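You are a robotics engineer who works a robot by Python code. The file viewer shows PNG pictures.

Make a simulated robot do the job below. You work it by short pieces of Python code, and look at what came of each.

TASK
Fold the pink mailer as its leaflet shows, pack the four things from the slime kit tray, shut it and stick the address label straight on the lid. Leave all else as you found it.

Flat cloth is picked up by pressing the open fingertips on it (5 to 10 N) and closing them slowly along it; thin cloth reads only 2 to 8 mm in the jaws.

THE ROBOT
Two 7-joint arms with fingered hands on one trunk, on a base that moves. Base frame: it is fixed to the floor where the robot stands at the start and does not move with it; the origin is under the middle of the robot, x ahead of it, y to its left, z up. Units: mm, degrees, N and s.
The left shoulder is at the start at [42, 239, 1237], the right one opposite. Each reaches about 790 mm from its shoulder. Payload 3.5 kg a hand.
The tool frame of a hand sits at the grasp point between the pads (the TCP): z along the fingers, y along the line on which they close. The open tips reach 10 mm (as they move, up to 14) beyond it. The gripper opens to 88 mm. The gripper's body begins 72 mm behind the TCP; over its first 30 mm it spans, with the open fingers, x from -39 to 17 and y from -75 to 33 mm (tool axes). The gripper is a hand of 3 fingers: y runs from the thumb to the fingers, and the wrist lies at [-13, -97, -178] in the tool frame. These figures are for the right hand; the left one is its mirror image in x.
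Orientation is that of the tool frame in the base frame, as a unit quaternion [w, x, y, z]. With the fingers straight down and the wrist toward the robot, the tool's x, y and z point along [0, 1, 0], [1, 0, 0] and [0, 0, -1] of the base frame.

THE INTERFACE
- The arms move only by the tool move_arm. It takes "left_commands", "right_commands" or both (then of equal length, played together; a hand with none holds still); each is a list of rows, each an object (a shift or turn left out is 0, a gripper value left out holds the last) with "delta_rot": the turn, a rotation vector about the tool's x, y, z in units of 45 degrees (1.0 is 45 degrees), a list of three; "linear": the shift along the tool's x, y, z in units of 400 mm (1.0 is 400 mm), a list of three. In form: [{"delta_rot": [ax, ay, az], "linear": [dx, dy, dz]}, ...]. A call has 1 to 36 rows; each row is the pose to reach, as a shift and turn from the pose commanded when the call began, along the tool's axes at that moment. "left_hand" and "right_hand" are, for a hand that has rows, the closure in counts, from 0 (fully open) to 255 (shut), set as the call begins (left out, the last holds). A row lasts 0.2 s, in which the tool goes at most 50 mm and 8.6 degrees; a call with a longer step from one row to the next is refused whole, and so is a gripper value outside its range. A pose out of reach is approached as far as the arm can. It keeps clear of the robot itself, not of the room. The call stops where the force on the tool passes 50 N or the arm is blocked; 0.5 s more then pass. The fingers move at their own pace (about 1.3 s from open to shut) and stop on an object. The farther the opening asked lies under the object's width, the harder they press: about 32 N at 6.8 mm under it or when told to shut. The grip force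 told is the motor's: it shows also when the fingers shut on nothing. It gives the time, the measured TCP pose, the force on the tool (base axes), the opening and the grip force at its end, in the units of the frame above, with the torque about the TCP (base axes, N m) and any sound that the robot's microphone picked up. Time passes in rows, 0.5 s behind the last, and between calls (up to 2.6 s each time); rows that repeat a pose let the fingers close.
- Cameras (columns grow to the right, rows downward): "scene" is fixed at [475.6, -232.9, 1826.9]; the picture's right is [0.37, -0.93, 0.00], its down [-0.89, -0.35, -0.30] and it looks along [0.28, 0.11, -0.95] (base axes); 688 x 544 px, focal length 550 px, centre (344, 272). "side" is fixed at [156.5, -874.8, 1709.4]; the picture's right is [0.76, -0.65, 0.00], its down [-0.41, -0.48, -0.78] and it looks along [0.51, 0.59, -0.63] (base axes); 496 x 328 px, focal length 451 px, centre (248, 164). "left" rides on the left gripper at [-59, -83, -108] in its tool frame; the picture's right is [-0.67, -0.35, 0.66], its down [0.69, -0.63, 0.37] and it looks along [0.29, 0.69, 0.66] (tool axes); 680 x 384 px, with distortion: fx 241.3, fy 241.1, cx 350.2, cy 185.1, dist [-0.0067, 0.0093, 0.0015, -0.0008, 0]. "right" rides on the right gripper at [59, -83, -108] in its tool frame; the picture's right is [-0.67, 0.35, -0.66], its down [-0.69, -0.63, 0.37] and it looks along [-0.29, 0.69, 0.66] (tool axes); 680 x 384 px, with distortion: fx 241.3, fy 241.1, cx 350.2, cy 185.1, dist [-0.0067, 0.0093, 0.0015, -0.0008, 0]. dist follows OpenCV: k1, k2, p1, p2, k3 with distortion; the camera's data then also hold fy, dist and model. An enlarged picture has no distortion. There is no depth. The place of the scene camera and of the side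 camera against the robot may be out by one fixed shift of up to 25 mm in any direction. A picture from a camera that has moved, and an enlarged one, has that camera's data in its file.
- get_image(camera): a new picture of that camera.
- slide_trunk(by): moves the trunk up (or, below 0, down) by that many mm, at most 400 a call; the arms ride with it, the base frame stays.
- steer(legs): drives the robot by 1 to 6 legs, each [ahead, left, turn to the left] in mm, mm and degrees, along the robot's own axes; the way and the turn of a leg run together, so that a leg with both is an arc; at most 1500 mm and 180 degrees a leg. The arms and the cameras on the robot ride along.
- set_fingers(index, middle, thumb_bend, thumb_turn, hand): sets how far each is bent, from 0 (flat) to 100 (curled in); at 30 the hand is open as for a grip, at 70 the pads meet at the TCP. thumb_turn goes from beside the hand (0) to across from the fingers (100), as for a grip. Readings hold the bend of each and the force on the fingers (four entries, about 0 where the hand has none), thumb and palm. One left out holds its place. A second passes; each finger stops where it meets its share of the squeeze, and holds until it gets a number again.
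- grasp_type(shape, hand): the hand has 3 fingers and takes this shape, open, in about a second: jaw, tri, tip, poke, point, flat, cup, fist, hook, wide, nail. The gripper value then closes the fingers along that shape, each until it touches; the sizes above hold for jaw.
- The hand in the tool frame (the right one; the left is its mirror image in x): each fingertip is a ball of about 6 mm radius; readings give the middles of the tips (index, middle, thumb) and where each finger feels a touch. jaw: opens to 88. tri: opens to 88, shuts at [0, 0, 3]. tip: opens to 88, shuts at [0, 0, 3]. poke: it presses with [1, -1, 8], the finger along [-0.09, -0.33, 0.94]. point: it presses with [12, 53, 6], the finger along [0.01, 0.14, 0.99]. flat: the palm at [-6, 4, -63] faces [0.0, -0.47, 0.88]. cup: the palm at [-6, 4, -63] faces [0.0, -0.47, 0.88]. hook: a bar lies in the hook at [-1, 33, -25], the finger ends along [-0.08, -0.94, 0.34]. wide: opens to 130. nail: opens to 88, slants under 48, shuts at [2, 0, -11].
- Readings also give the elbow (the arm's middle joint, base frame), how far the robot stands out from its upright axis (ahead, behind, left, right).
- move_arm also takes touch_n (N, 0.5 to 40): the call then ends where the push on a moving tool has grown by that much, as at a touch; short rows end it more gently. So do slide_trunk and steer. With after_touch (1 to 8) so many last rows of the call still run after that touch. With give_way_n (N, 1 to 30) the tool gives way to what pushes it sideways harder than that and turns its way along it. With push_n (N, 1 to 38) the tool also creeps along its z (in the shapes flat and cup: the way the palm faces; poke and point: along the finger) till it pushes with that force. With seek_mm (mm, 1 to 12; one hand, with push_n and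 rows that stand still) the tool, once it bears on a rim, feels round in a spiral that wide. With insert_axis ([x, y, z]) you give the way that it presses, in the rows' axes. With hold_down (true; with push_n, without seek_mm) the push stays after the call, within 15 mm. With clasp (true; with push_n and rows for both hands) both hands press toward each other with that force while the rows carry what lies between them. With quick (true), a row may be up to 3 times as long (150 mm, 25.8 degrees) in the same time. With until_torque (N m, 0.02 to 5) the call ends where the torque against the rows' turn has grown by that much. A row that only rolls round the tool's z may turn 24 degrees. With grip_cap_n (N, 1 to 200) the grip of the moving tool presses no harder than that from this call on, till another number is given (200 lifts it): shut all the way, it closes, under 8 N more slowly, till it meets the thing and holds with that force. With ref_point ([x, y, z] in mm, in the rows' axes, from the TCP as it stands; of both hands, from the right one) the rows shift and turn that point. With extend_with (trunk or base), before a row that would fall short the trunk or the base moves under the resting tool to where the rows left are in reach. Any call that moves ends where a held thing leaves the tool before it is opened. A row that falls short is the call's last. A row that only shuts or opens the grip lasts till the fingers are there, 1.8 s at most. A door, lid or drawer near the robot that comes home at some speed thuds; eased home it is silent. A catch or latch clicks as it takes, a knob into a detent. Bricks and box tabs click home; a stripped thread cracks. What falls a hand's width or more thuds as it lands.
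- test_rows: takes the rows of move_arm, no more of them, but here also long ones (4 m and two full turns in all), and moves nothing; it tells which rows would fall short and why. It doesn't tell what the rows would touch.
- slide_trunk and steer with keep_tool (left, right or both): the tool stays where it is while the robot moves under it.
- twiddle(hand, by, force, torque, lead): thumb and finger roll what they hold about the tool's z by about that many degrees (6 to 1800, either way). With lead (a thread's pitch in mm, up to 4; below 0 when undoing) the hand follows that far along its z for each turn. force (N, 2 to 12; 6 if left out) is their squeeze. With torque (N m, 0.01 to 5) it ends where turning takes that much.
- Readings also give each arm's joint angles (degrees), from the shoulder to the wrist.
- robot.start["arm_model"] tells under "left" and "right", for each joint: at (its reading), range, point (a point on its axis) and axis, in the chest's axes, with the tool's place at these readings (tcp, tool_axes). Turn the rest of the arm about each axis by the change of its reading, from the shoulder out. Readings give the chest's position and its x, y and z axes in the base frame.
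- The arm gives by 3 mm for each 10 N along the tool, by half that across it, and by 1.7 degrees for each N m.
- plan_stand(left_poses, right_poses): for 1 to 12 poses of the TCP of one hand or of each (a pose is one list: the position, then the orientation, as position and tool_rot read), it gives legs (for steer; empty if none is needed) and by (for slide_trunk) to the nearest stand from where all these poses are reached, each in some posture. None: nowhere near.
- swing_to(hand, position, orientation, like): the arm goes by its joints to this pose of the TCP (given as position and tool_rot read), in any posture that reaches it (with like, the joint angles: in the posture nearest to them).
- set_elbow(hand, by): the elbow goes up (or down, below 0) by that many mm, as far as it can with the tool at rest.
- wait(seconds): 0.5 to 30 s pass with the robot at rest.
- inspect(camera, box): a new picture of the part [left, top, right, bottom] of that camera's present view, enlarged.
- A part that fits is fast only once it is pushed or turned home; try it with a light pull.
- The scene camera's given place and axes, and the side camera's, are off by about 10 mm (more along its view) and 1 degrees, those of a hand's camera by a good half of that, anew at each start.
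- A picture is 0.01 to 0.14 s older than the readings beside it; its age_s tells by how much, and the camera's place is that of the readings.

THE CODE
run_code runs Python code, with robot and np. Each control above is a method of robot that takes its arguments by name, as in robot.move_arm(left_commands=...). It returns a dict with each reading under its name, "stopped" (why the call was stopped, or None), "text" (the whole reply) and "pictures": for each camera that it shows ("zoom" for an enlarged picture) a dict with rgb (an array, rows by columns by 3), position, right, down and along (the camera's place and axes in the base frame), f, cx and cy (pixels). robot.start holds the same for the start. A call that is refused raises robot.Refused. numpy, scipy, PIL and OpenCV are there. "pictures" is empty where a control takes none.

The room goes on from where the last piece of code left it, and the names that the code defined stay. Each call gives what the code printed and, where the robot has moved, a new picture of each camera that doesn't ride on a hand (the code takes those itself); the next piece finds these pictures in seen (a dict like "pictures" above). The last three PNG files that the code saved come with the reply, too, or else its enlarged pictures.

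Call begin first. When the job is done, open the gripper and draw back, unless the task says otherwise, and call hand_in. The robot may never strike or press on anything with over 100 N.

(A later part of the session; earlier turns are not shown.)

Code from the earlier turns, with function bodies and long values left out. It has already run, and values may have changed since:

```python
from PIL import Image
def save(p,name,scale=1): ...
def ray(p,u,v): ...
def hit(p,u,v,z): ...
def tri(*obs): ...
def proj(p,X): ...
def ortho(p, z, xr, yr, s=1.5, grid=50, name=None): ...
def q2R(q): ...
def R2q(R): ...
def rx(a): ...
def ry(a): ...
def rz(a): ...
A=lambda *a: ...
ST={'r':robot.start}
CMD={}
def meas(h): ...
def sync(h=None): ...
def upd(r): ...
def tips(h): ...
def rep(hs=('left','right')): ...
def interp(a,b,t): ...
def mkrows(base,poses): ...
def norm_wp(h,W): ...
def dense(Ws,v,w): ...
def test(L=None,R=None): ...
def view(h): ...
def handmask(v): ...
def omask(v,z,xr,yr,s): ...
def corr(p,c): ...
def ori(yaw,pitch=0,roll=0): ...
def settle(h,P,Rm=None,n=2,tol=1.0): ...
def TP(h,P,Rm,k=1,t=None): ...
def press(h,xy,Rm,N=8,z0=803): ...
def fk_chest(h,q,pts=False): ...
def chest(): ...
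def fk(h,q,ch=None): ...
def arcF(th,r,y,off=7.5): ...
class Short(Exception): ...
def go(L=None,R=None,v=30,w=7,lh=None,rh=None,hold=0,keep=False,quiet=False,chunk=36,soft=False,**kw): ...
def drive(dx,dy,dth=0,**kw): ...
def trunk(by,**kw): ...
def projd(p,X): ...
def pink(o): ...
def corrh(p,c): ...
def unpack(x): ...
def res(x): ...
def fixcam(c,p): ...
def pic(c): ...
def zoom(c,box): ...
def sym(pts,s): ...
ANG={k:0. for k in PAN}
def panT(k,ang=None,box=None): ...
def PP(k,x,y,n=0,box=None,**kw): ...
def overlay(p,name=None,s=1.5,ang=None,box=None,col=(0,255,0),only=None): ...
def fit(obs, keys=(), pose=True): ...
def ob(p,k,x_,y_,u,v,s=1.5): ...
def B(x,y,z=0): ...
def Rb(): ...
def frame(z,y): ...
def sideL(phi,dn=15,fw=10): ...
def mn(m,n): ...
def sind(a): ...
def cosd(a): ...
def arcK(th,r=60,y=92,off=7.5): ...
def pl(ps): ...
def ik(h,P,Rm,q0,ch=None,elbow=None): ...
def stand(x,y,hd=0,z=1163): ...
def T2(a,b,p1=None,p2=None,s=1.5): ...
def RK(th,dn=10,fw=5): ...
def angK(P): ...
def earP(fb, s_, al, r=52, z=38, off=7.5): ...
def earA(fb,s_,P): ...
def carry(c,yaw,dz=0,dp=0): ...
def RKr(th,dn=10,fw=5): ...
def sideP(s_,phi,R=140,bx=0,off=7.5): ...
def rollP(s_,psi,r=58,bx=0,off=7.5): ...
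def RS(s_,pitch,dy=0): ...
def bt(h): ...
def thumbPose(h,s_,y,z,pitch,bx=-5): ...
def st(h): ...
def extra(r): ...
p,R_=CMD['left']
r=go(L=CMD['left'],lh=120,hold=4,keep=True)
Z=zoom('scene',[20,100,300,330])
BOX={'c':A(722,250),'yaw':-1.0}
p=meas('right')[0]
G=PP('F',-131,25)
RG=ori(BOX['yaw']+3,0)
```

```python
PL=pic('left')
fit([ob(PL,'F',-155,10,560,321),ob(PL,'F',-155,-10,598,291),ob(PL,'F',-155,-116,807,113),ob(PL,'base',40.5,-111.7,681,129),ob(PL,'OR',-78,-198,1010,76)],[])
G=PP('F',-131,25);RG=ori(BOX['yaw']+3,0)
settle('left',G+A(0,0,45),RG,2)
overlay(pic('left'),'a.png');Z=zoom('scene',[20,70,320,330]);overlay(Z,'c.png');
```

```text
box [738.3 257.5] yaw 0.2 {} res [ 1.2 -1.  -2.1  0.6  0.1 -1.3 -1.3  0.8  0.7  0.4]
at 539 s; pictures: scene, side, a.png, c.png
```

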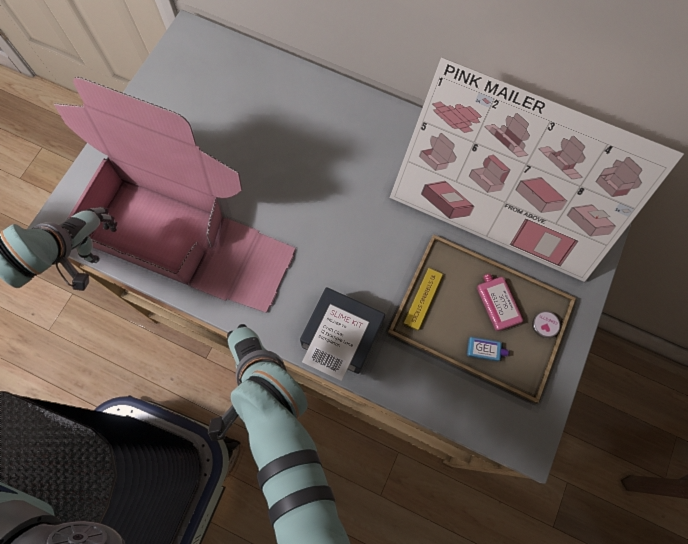

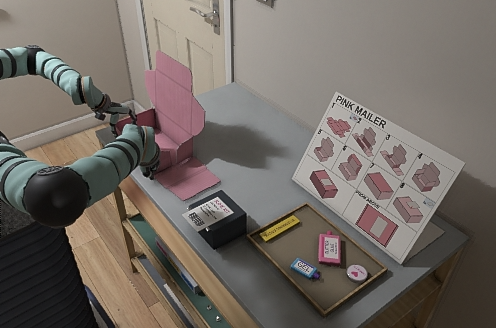

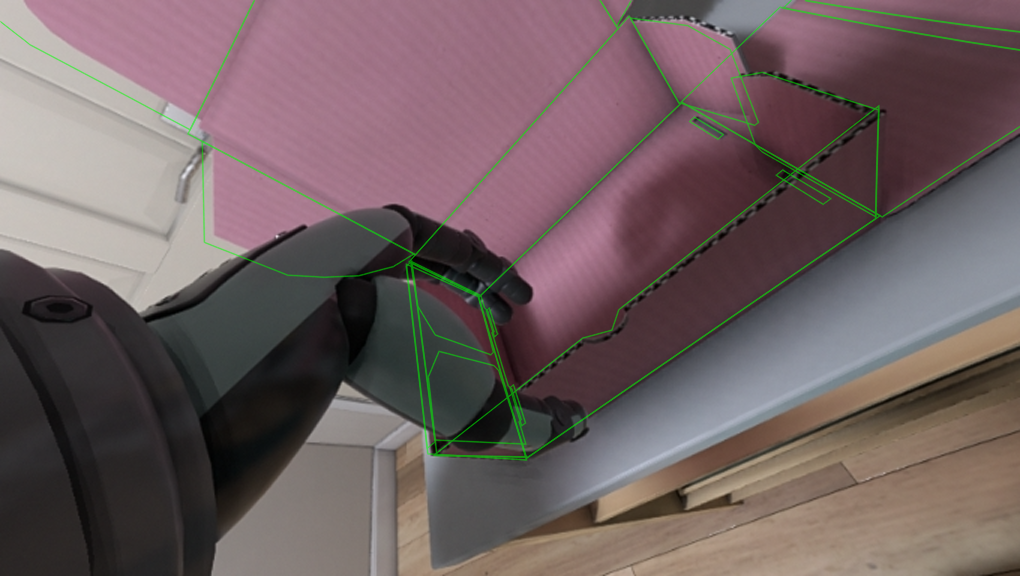

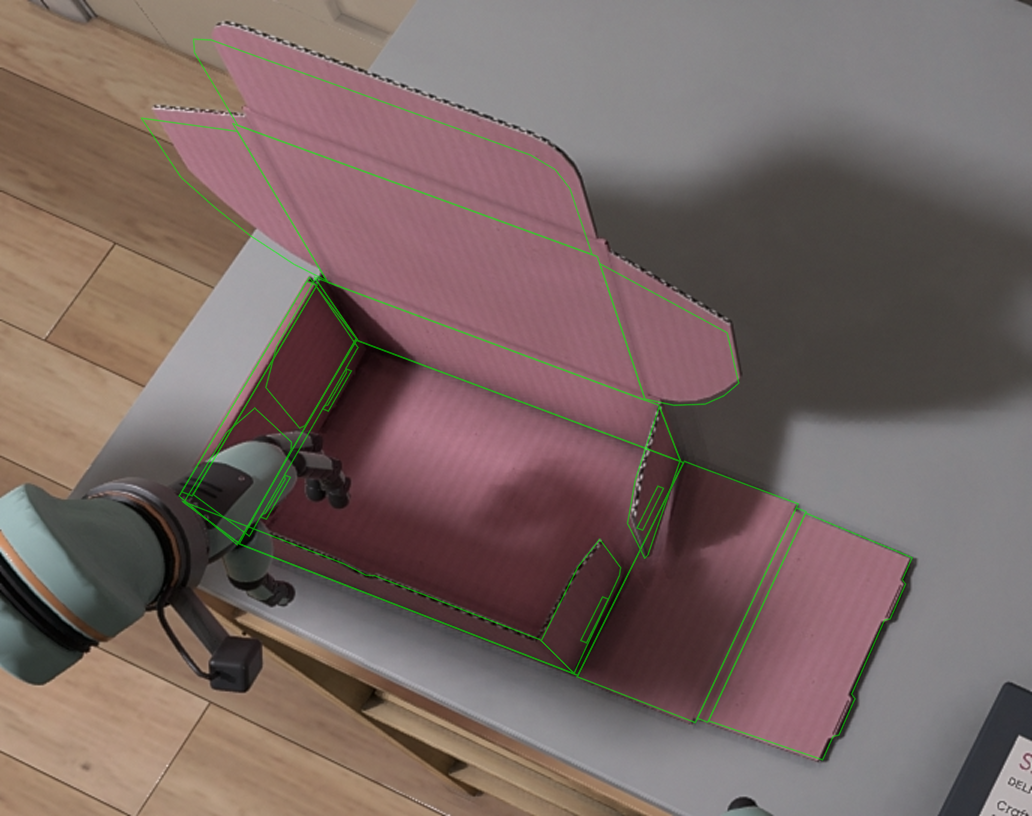

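```python
ANG.update(K=86.5,lid=-3,F=87)
go(L=(G,RG),v=10,hold=1);settle('left',G,RG,1)
go(L=(G,RG),lh=255,grip_cap_n=25,hold=8)
old=dict(BOX);g0=CMD['left'];rel=rz(-old['yaw'])@(g0[0]-A(*old['c'],0))
def carry2(c,yaw,hy,dz=0): return (A(*c,dz)+rz(yaw)@rel, rz(hy)@rz(-old['yaw'])@g0[1])
go(L=[carry2((738,255),-5,-3,1.5),carry2((730,245),-25,-18,1.5)],v=5,w=2,hold=2,keep=True)
BOX={'c':A(730,245),'yaw':-25}
Z=zoom('scene',[20,90,340,380]);overlay(Z,'c.png');
```

```text
left p [660.2 281.4 833. ] err [ 0.9 -0.8 -1. ] rerr 0.2 F [0.5 0.7 0.1] w 49.5 ff [0.1, 0.1, 0.1, 0.0, 0.0, 0.1]
left p [659.8 282.6 831.4] err [ 0.5  0.4 -2.6] rerr 0.2 F [-0.8  0.4  0.2] w 0.1 ff [6.4, 2.7, 0.0, 0.0, 9.1, 0.0]
left p [669.7 301.5 835.7] err [0.6 0.5 0.2] rerr 0.2 F [-0.3  1.9 -0.1] w 0.1 ff [17.1, 7.5, 0.0, 0.0, 24.5, 0.0]
at 545 s; pictures: scene, side, c.png
```

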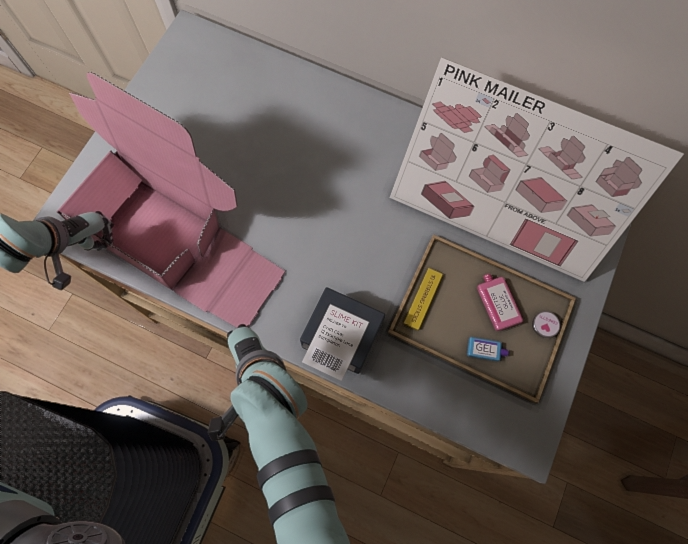

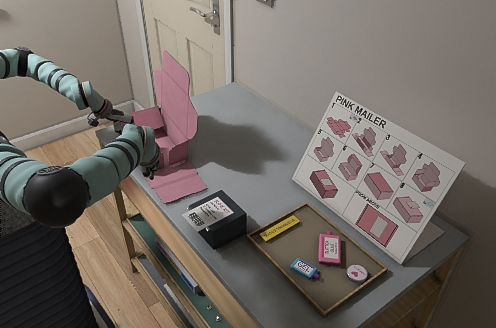

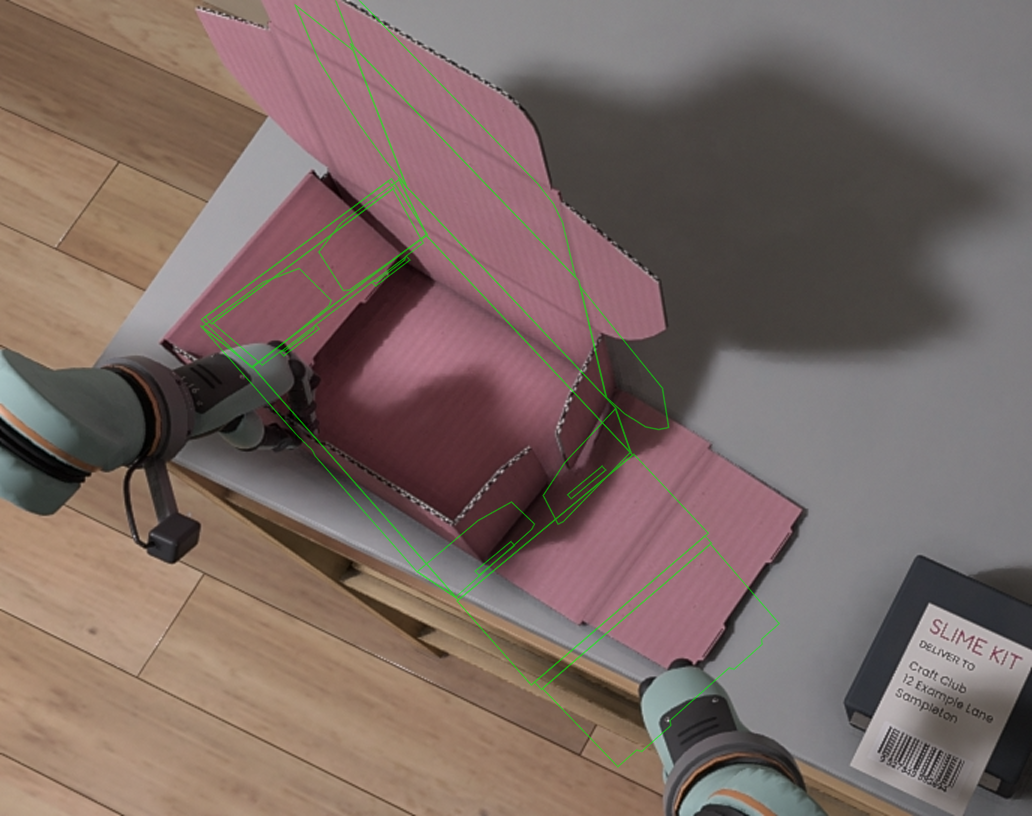

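```python
go(L=[carry2((730,245),-2,2,0.5)],v=5,w=2,hold=2,keep=True)
go(L=CMD['left'],lh=130,hold=5,keep=True)
go(L=[meas('left')[0]+A(0,0,70)],v=12,quiet=True)
go(L=[(A(640,400,930),ori(-50))],R=(A(660,150,930),ori(45)),v=20,hold=1)
BOX={'c':A(730,245),'yaw':-2};ANG.update(SL=62,IL=62,OL=88)
Z=zoom('scene',[20,90,320,330]);overlay(Z,'c.png');PL=pic('left');overlay(PL,'a.png');PR=pic('right');overlay(PR,'b.png');
```

```text
left p [652.8 272.7 835.4] err [ 0.8 -0.   0.9] rerr 0.4 F [-0.3 -0.4 -0.1] w 0.1 ff [15.0, 9.6, 0.0, 0.0, 24.6, 0.1]
left p [652.9 273.  835.5] err [0.9 0.3 1. ] rerr 0.4 F [-0.1  0.9  0. ] w 42.7 ff [0.0, 0.0, 0.0, 0.1, 0.0, 0.0]
left p [642.3 399.4 930.2] err [ 2.3 -0.6  0.2] rerr 0.1 F [ 1.1 -0.3  0.4] w 42.7 ff [0.0, 0.1, 0.1, 0.0, 0.0, 0.0]
right p [660.  148.4 932.3] err [ 0.  -1.6  2.3] rerr 0.2 F [ 0.8  0.1 -1.2] w 0.0 ff [0.1, 0.0, 0.0, 0.0, 0.1, 0.0]
at 556 s; pictures: scene, side, c.png, a.png, b.png
```

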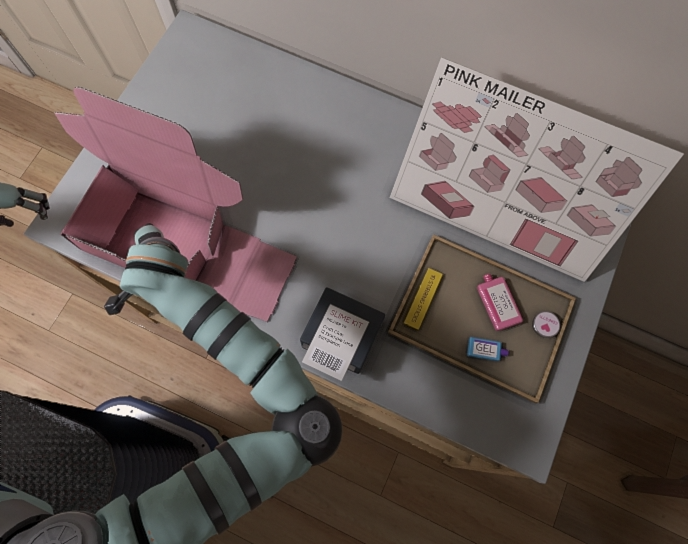

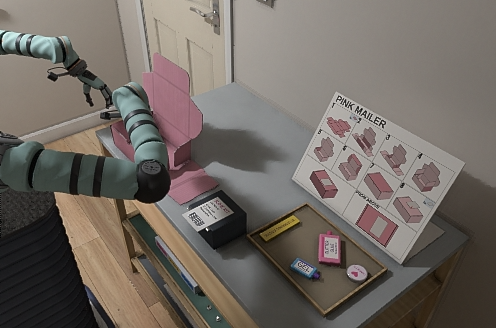

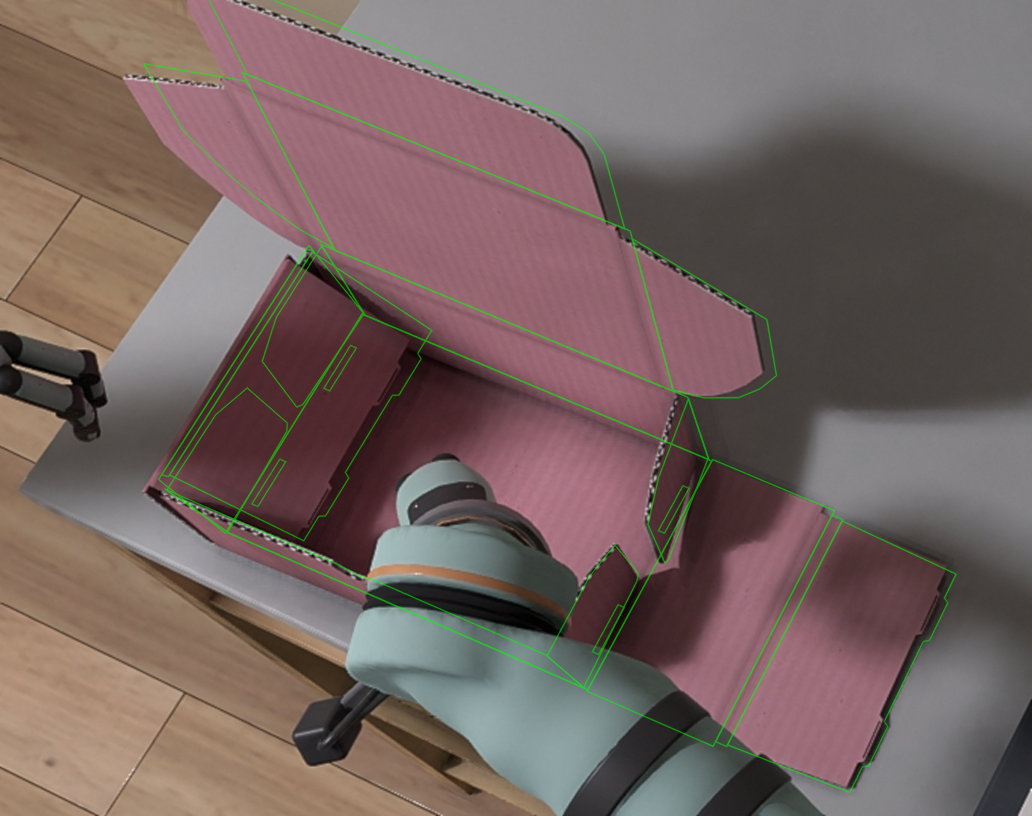

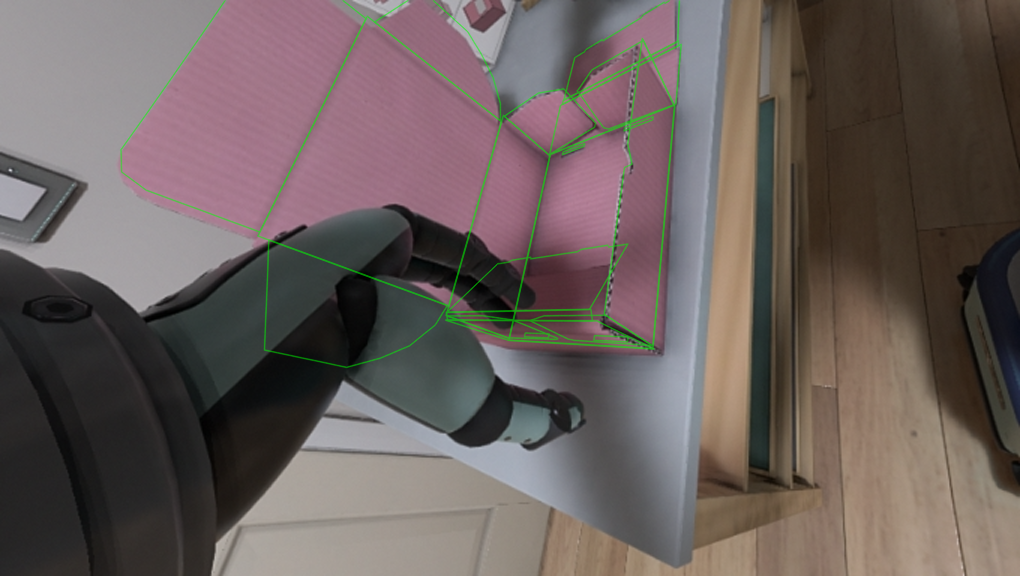

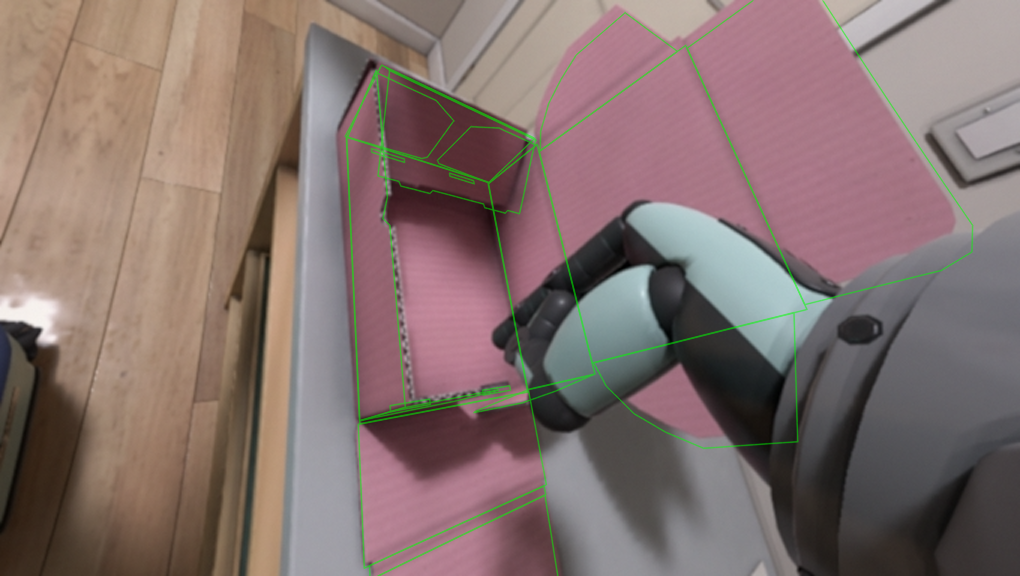

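```python
fit([ob(Z,'IR',71,-280,946,568),ob(Z,'IR',-71,-280,847,788),ob(Z,'WL',275,177,124,77),ob(Z,'WR',275,-177,752,316),ob(Z,'OL',78,198,289,257),ob(Z,'OL',-78,198,145,491),ob(Z,'IL',71,280,406,347),ob(Z,'IL',-71,280,292,533),ob(PL,'F',-155,-116,637,46),ob(PL,'F',-155,10,626,174),ob(PR,'F',-155,-116,412,402)],['OL','IL','K','F'])
def lookat(c,X,half):
    p=pic(c);u,v=projd(p,X)[0];H,W=p['rgb'].shape[:2];hw=half;hh=half*H/W
    u=np.clip(u,hw,W-hw);v=np.clip(v,hh,H-hh)
    return zoom(c,[u-hw,v-hh,u+hw,v+hh])
go(R=[(A(690,-10,900),ori(45)),(A(735,-10,803),ori(20,15))],v=20,hold=2)
save(lookat('right',PP('IR',-40,-280),60),'a.png',1.5)
save(lookat('right',PP('base',-40,-112),70),'b.png',1.5)
save(pic('right'),'c.png',1.5)
```

```text
box [725.2 250. ] yaw -0.6 {'OL': np.float64(87.5), 'IL': np.float64(72.7), 'K': np.float64(86.7), 'F': np.float64(91.5)} res [ 0.6 -0.3 -0.5 -0.3 -1.8 -1.6  0.3  0.4  1.  -3.1  0.1 -0.9  2.  -5.6 -3.3  9.9  0.4 -2.4 -2.4 -1.8  0.1 -1.1]
right p [733.7  -8.5 804.1] err [-1.3  1.5  1.1] rerr 0.2 F [ 0.8 -0.6  0.1] w 0.0 ff [0.0, 0.0, 0.0, 0.1, 0.1, 0.0]
at 560 s; pictures: scene, side, a.png, b.png, c.png
```

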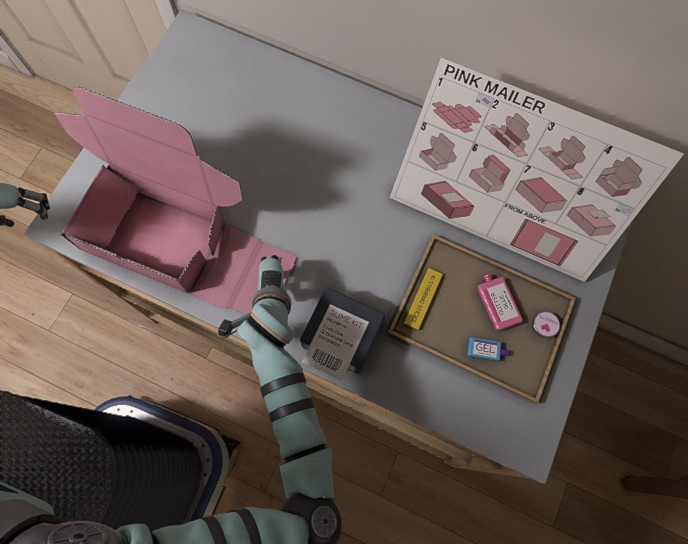

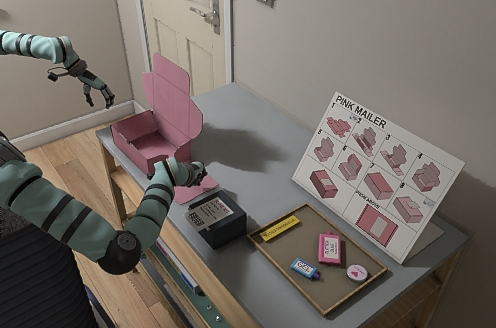

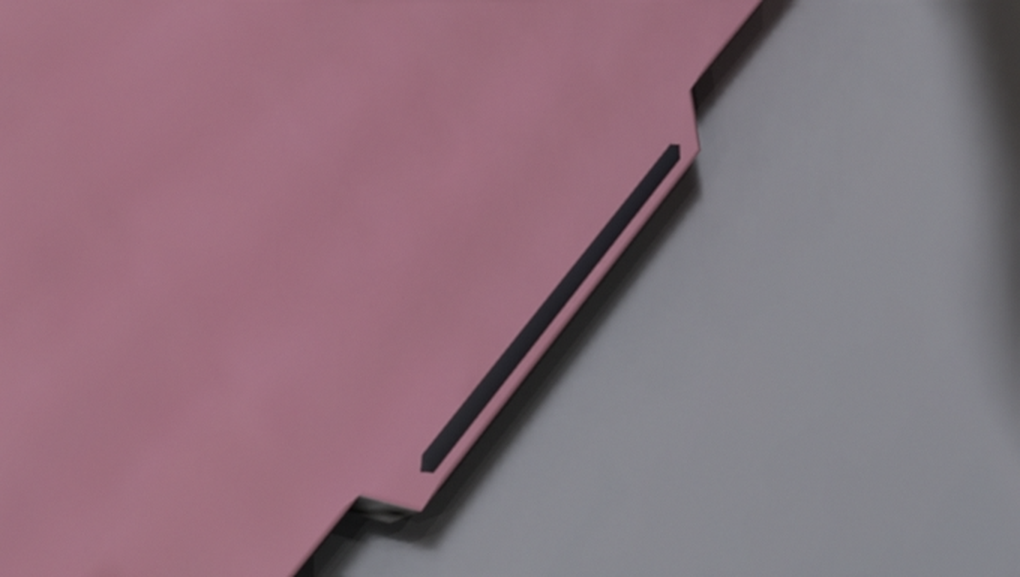

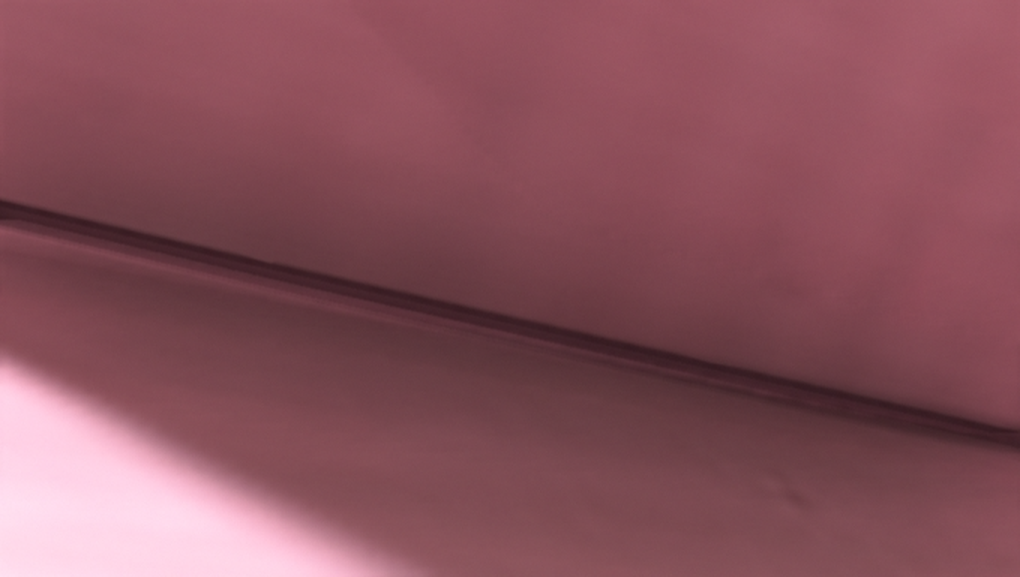

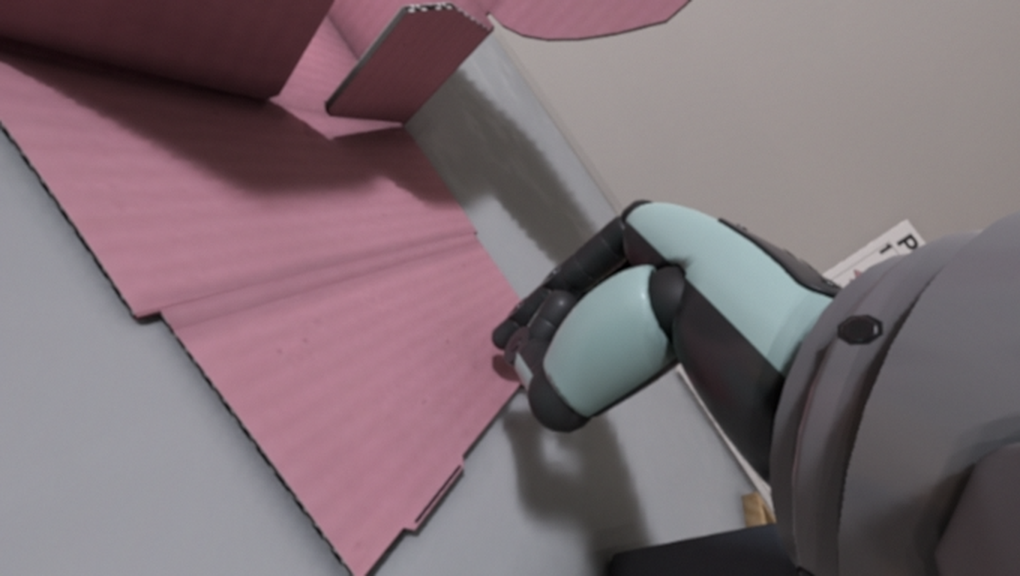

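```python
BOX={'c':A(726,250),'yaw':-0.6};ANG.update(OL=88,SL=66,IL=66,F=89,K=87)
go(R=[(A(690,-10,900),ori(30)),(A(600,150,930),ori(25,25))],v=25,quiet=True)
drive(25,40)
test(R=(A(605,335,895),ori(18,40)))
go(R=(A(605,335,895),ori(18,40)),hold=1)
upd(robot.set_fingers(hand='left',index=27,middle=28,thumb_bend=61,thumb_turn=97));upd(robot.wait(seconds=.5));print(ST['r']['left_fingertips'])
tT=A(-3,-17.6,3.6)
go(L=[thumbPose('left',1,135,130,0,-3),thumbPose('left',1,131,100,0,-3)],v=20,hold=1);st('left')
save(lookat('right',PP('SL',-75,201),45),'a.png',1.5);overlay(pic('left'),'b.png');overlay(pic('right'),'c.png');
```

```text
[210.4, 267.7, -0.4] None [508.0, 258.0, 559.0, 492.0]
every row is in reach
right fingertips at the last pose, as now bent (base frame): [[605.0, 337.0, 895.0], [580.0, 318.0, 925.0], [580.0, 332.0, 921.0]]
right p [603.2 336.8 898.4] err [-1.8  1.8  3.4] rerr 0.3 F [-0.3  0.5  0.3] w 0.0 ff [0.0, 0.1, 0.0, 0.0, 0.0, 0.0]
[[-5.0, 53.5, 1.0], [8.5, 52.9, 2.5], [-3.9, -17.2, 3.1]]
left p [726.9 363.  883. ] err [-0.3 -0.4  0.4] rerr 0.2 F [ 0.1  0.1 -0.3] w 55.4 ff [0.0, 0.0, 0.0, 0.0, 0.0, 0.0]
  bend [27.0, 28.0, 49.0, 98.0] ff [0.0, 0.0, 0.0, 0.0, 0.0, 0.0] F [0.1, 0.1, -0.3]
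   [ -5.5  59.5 103.    8.   60.1 101.5  -4.1 130.2 100.9]
at 571 s; pictures: scene, side, a.png, b.png, c.png
```

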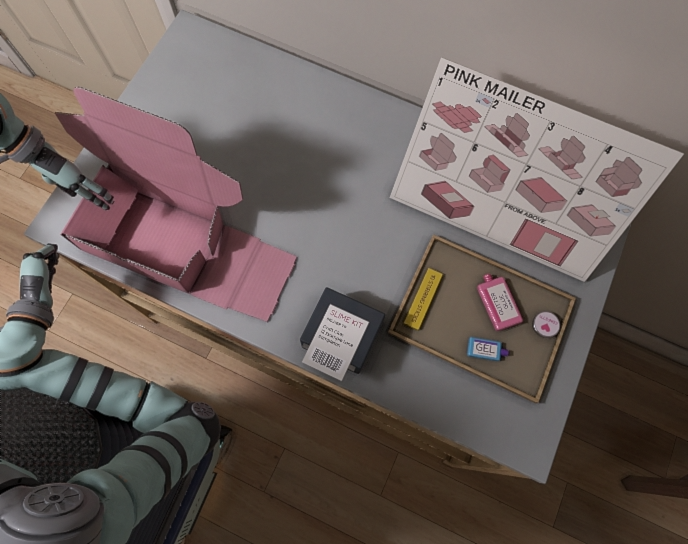

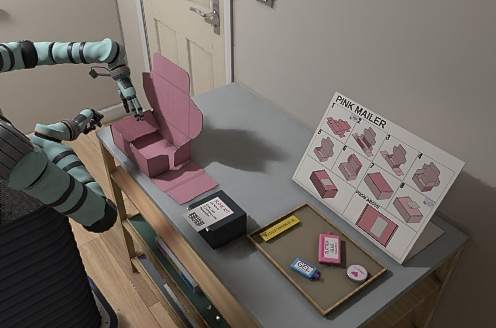

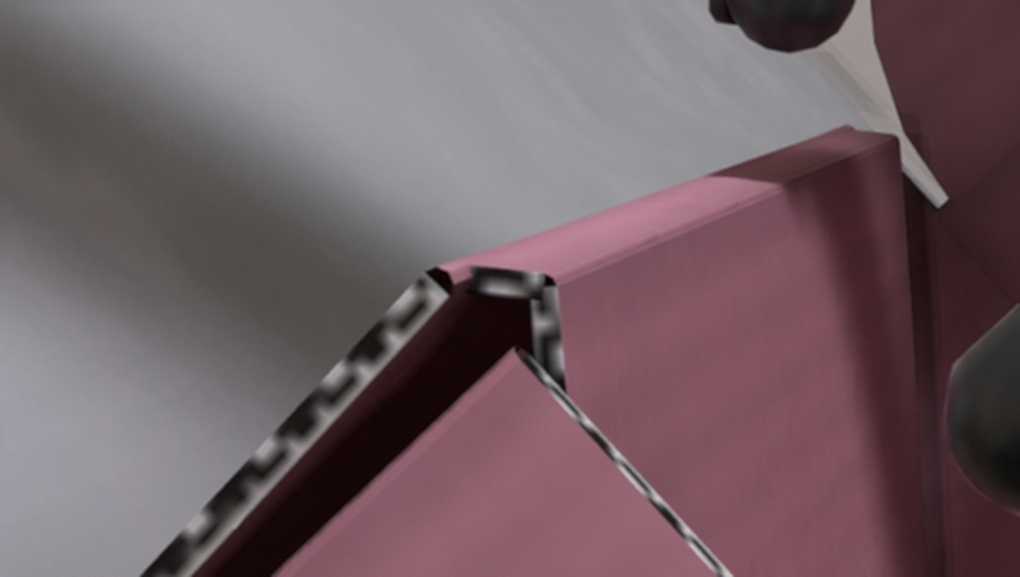

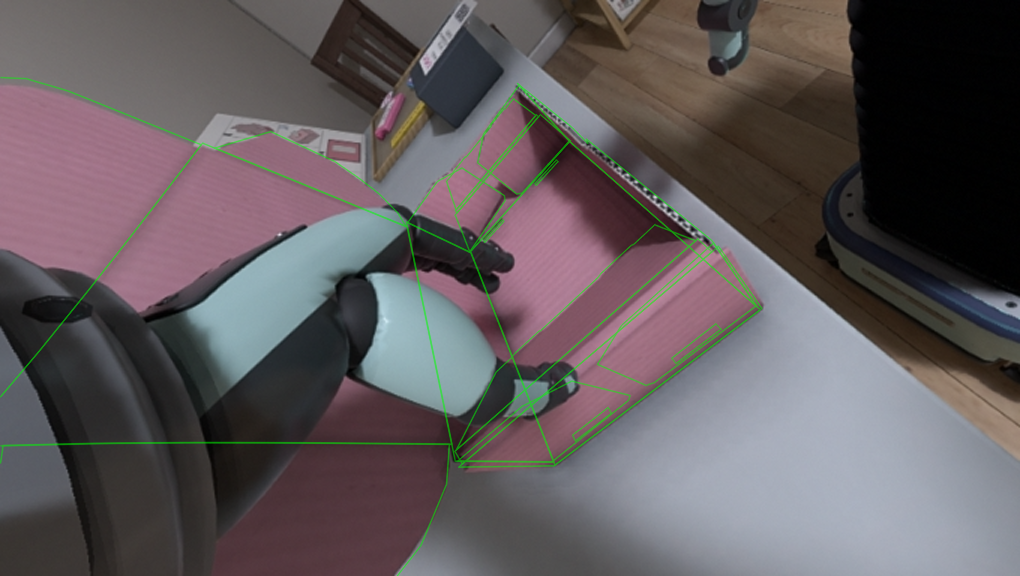

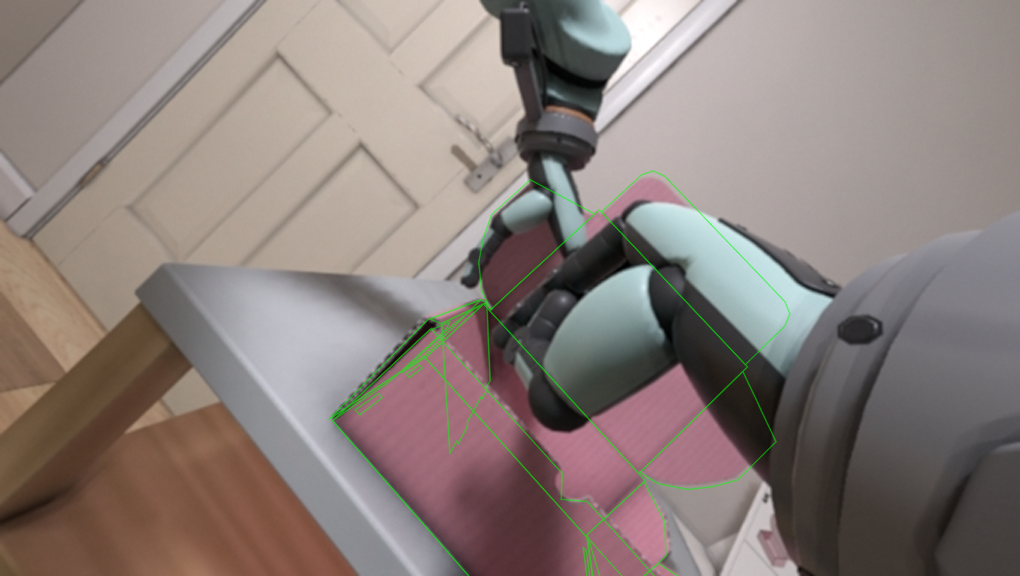

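```python
def rotview(p,name=None,s=1.5):
    # rotate picture so that world up is up
    u=A(p['right'][2],p['down'][2]);a=np.degrees(np.arctan2(u[0],-u[1]))
    im=Image.fromarray(np.asarray(p['rgb']).astype(np.uint8));im=im.resize((int(im.width*s),int(im.height*s)),Image.LANCZOS).rotate(a,Image.BICUBIC,expand=False)
    if name: im.save(name)
    return np.asarray(im)
go(L=[thumbPose('left',1,131,56,0,-3)],v=8,touch_n=6,quiet=True);st('left')
upd(robot.set_fingers(hand='left',index=38,middle=38));st('left')
go(L=thumbPose('left',1,128,42,-3,-3),v=4,w=2,touch_n=8,keep=True,quiet=True);st('left')
r=upd(robot.set_fingers(hand='left',index=52,middle=52));extra(r);st('left')
go(L=thumbPose('left',1,127,25,-3,-3),v=4,w=2,touch_n=8,keep=True,quiet=True);st('left')
i1=rotview(lookat('right',PP('SL',-75,201)-A(0,0,8),45),s=1)
r=upd(robot.set_fingers(hand='left',index=63,middle=63));extra(r);st('left')
i2=rotview(lookat('right',PP('SL',-75,201)-A(0,0,8),45),s=1)
r=upd(robot.set_fingers(hand='left',index=72,middle=72));extra(r);st('left')
i3=rotview(lookat('right',PP('SL',-75,201)-A(0,0,8),45),s=1)
Image.fromarray(np.vstack([i1,i2,i3])).save('a.png')
save(lookat('scene',B(0,110,20),55),'c.png',1.5)
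```

```text
bend [27.0, 28.0, 49.0, 98.0] ff [0.1, 0.0, 0.1, 0.0, 0.0, 0.1] F [0.1, -0.5, 0.4]
   [ -3.7  60.4  58.1   9.8  61.   56.6  -2.6 131.1  56. ]
  bend [30.0, 40.0, 48.0, 98.0] ff [0.0, 0.4, 0.1, 0.0, 0.1, 0.0] F [-0.7, -0.2, 1.0]
   [ -3.6  64.3  56.6  10.5  74.1  56.4  -2.6 131.1  56.2]
  bend [38.0, 36.0, 53.0, 99.0] ff [0.0, 0.3, 0.0, 0.0, 0.5, 0.0] F [0.1, 0.1, 0.2]
   [ -4.1  70.5  39.6   9.2  68.4  38.   -1.2 126.5  43.4]
  bend [51.0, 48.0, 56.0, 100.0] ff [0.5, 0.0, 0.0, 0.0, 0.6, 0.0] F [-1.2, 0.8, 0.7]
   [ -4.   83.8  40.1   9.9  80.5  40.7  -0.1 125.9  45.5]
  bend [51.0, 51.0, 55.0, 95.0] ff [0.5, 0.3, 0.0, 0.0, 0.5, 0.0] F [0.2, -0.3, 1.6]
   [ -4.2  83.8  23.5  10.4  84.6  24.4  -9.4 126.2  31.4]
  bend [65.0, 70.0, 51.0, 98.0] ff [0.1, 1.4, 0.1, 0.0, 1.2, 0.0] F [-0.5, 0.0, -0.8]
   [ -5.1  98.9  25.6   9.9 105.   27.1  -4.3 126.   31.8]
  bend [72.0, 73.0, 55.0, 98.0] ff [0.0, 4.0, 0.0, 0.0, 3.8, 0.0] F [0.6, 0.7, -0.5]
   [ -4.1 108.2  28.2   6.9 110.6  30.8  -3.1 129.2  30.8]
at 580 s; pictures: scene, side, a.png, c.png
```

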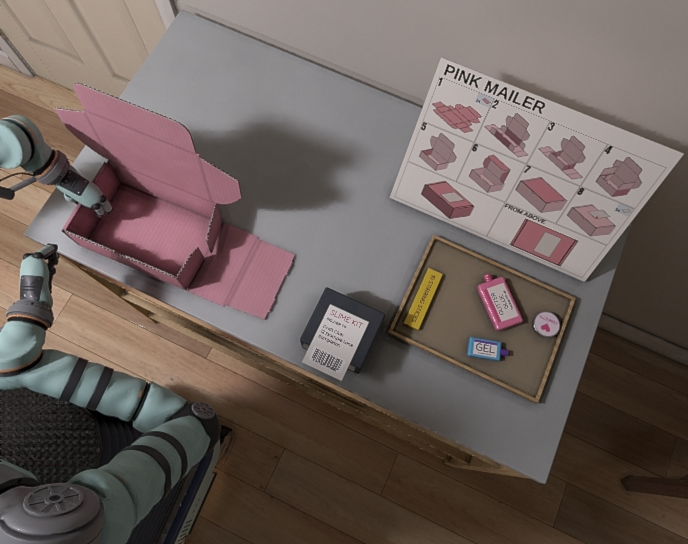

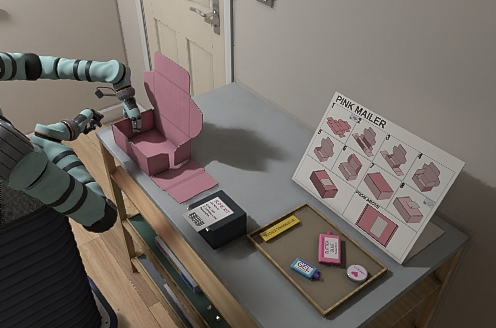

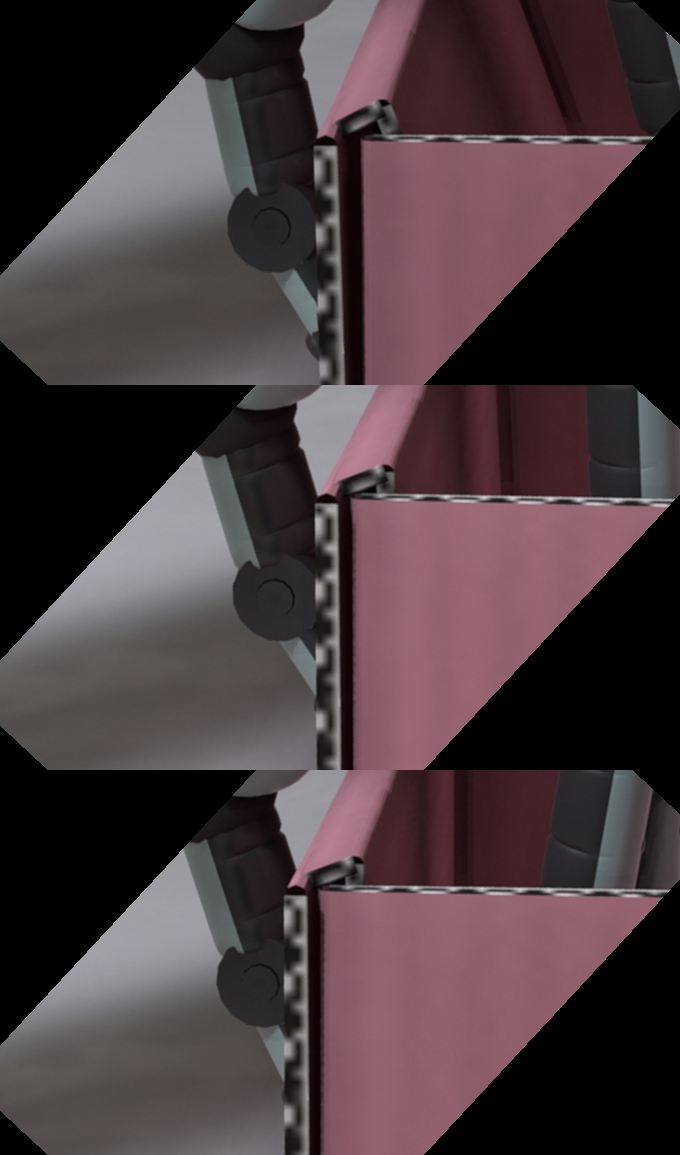

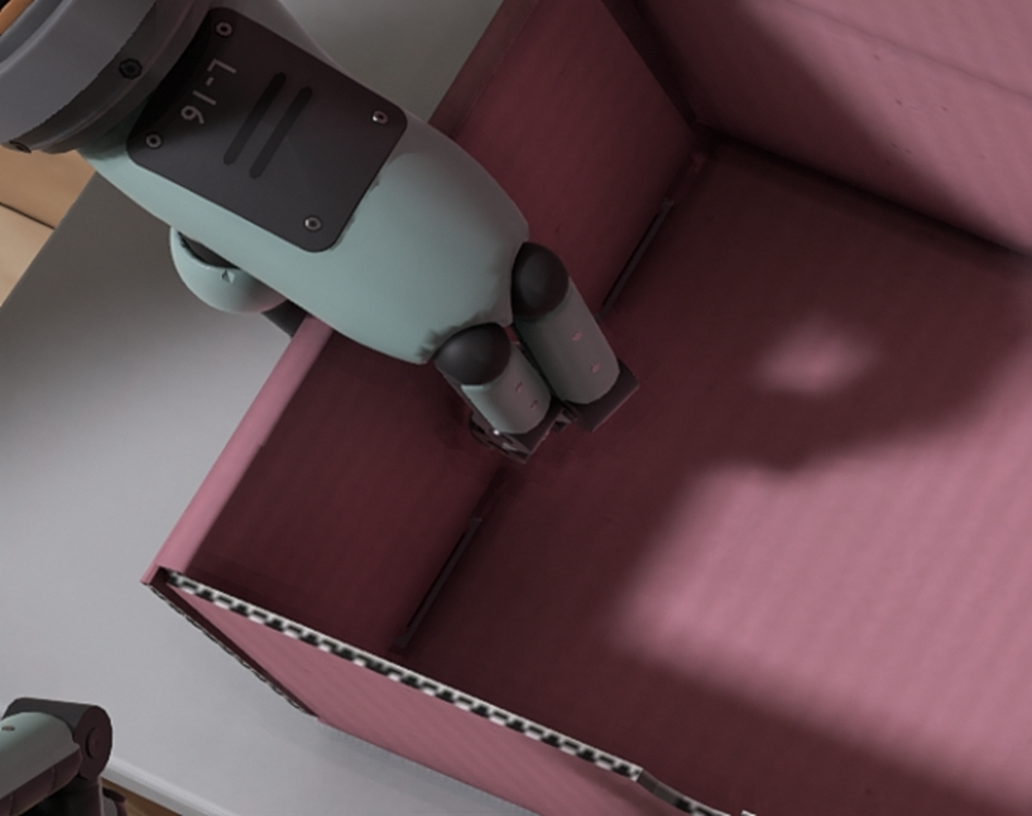

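```python
r=go(L=CMD['left'],lh=255,grip_cap_n=18,hold=5,keep=True);st('left')
ims=[rotview(lookat('right',PP('SL',-75,201)-A(0,0,8),45),s=1)]
for i in range(4):
    p,R_=CMD['left']
    r=go(L=(p+A(0,0,-3.5),R_),v=2,hold=1,keep=True,quiet=True);st('left')
    ims.append(rotview(lookat('right',PP('SL',-75,201)-A(0,0,8),45),s=1))
    if r['left_contact_force'][2]>22: break
Image.fromarray(np.vstack([i[40:260,150:520] for i in ims])).save('a.png')
save(lookat('scene',B(0,110,20),55),'c.png',1.5)
```

```text
left p [727.9 359.7 808.8] err [0.8 0.5 2.1] rerr 0.5 F [ 0.3 -0.9  1.8] w 4.7 ff [11.8, 4.8, 0.1, 0.0, 15.8, 0.1]
  bend [71.0, 71.0, 60.0, 100.0] ff [11.8, 4.8, 0.1, 0.0, 15.8, 0.1] F [0.3, -0.9, 1.8]
   [ -2.8 107.4  26.5  10.3 107.   27.7  -0.9 123.9  28.5]
  bend [71.0, 71.0, 60.0, 100.0] ff [12.4, 4.9, 0.0, 0.1, 17.7, 0.0] F [2.5, 0.3, 7.1]
   [ -2.6 109.3  27.   10.5 107.6  27.4   0.2 124.6  28.6]
  bend [71.0, 71.0, 60.0, 100.0] ff [12.6, 5.4, 0.1, 0.0, 20.1, 0.0] F [2.3, 1.9, 15.6]
   [ -1.2 108.6  25.1  10.9 107.4  25.5   0.3 124.3  26.6]
  bend [72.0, 72.0, 60.0, 100.0] ff [13.5, 6.1, 0.0, 0.1, 20.5, 0.1] F [1.5, -0.3, 22.2]
   [ -2.9 107.   24.7  12.7 106.3  26.4   1.1 123.3  26.6]
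at 584 s; pictures: scene, side, a.png, c.png
```

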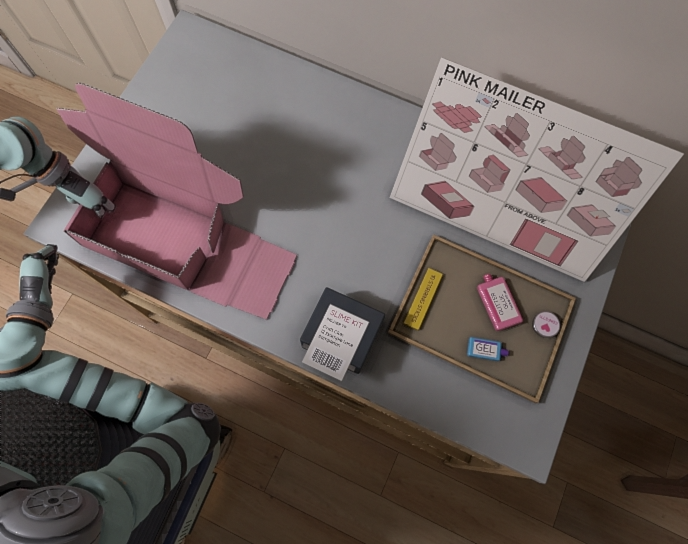

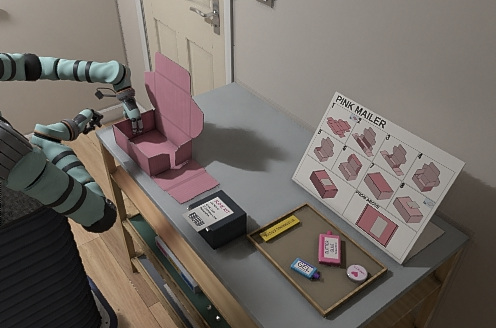

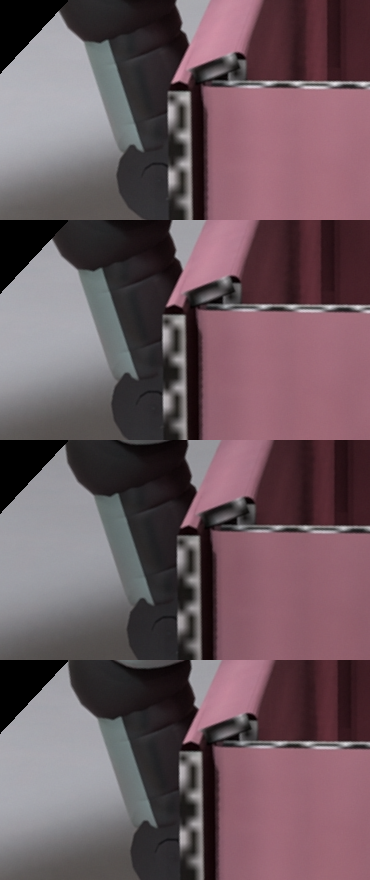

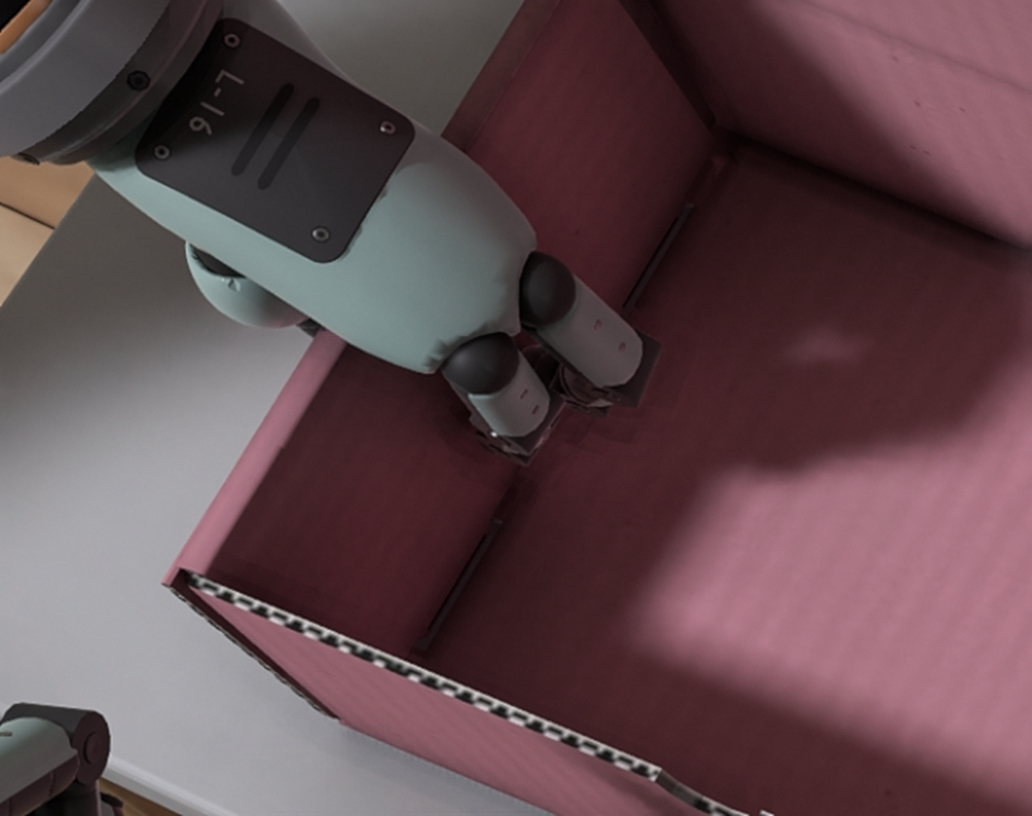

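```python
p,R_=CMD['left']
go(L=(p+A(0,0,9),R_),v=3,hold=1,keep=True,quiet=True)
r=go(L=CMD['left'],lh=150,hold=5,keep=True);st('left')
go(L=[meas('left')[0]+A(0,0,85)],v=12,quiet=True)
go(L=[(A(690,470,930),ori(-70))],v=20,hold=1,quiet=True)
BOX={'c':A(726,248),'yaw':-0.6};ANG.update(OL=90,SL=70,IL=110,F=89,K=87)
i1=rotview(lookat('right',PP('SL',-75,201)-A(0,0,30),75),'a.png')
Z=lookat('scene',B(0,110,20),55);save(Z,'c.png',1.5)
go(R=[(A(640,230,930),ori(50,30)),(A(745,265,880),ori(80,25))],v=20,hold=1)
ZR=lookat('right',B(0,111,5),90);save(ZR,'b.png',2)
```

```text
left p [728.3 360.1 806.5] err [1.2 0.9 1.3] rerr 0.4 F [-0.2 -0.4  0.2] w 36.5 ff [0.1, 0.2, 0.0, 0.0, 0.0, 0.1]
  bend [53.0, 53.0, 53.0, 100.0] ff [0.1, 0.2, 0.0, 0.0, 0.0, 0.1] F [-0.2, -0.4, 0.2]
   [ -4.   85.9  23.8  10.1  85.7  22.   -0.1 135.4  25.7]
right p [746.  262.6 878.1] err [ 1.  -2.4 -1.9] rerr 0.4 F [ 0.1 -0.1  0.2] w 0.0 ff [0.0, 0.1, 0.1, 0.1, 0.1, 0.0]
at 595 s; pictures: scene, side, a.png, c.png, b.png
```

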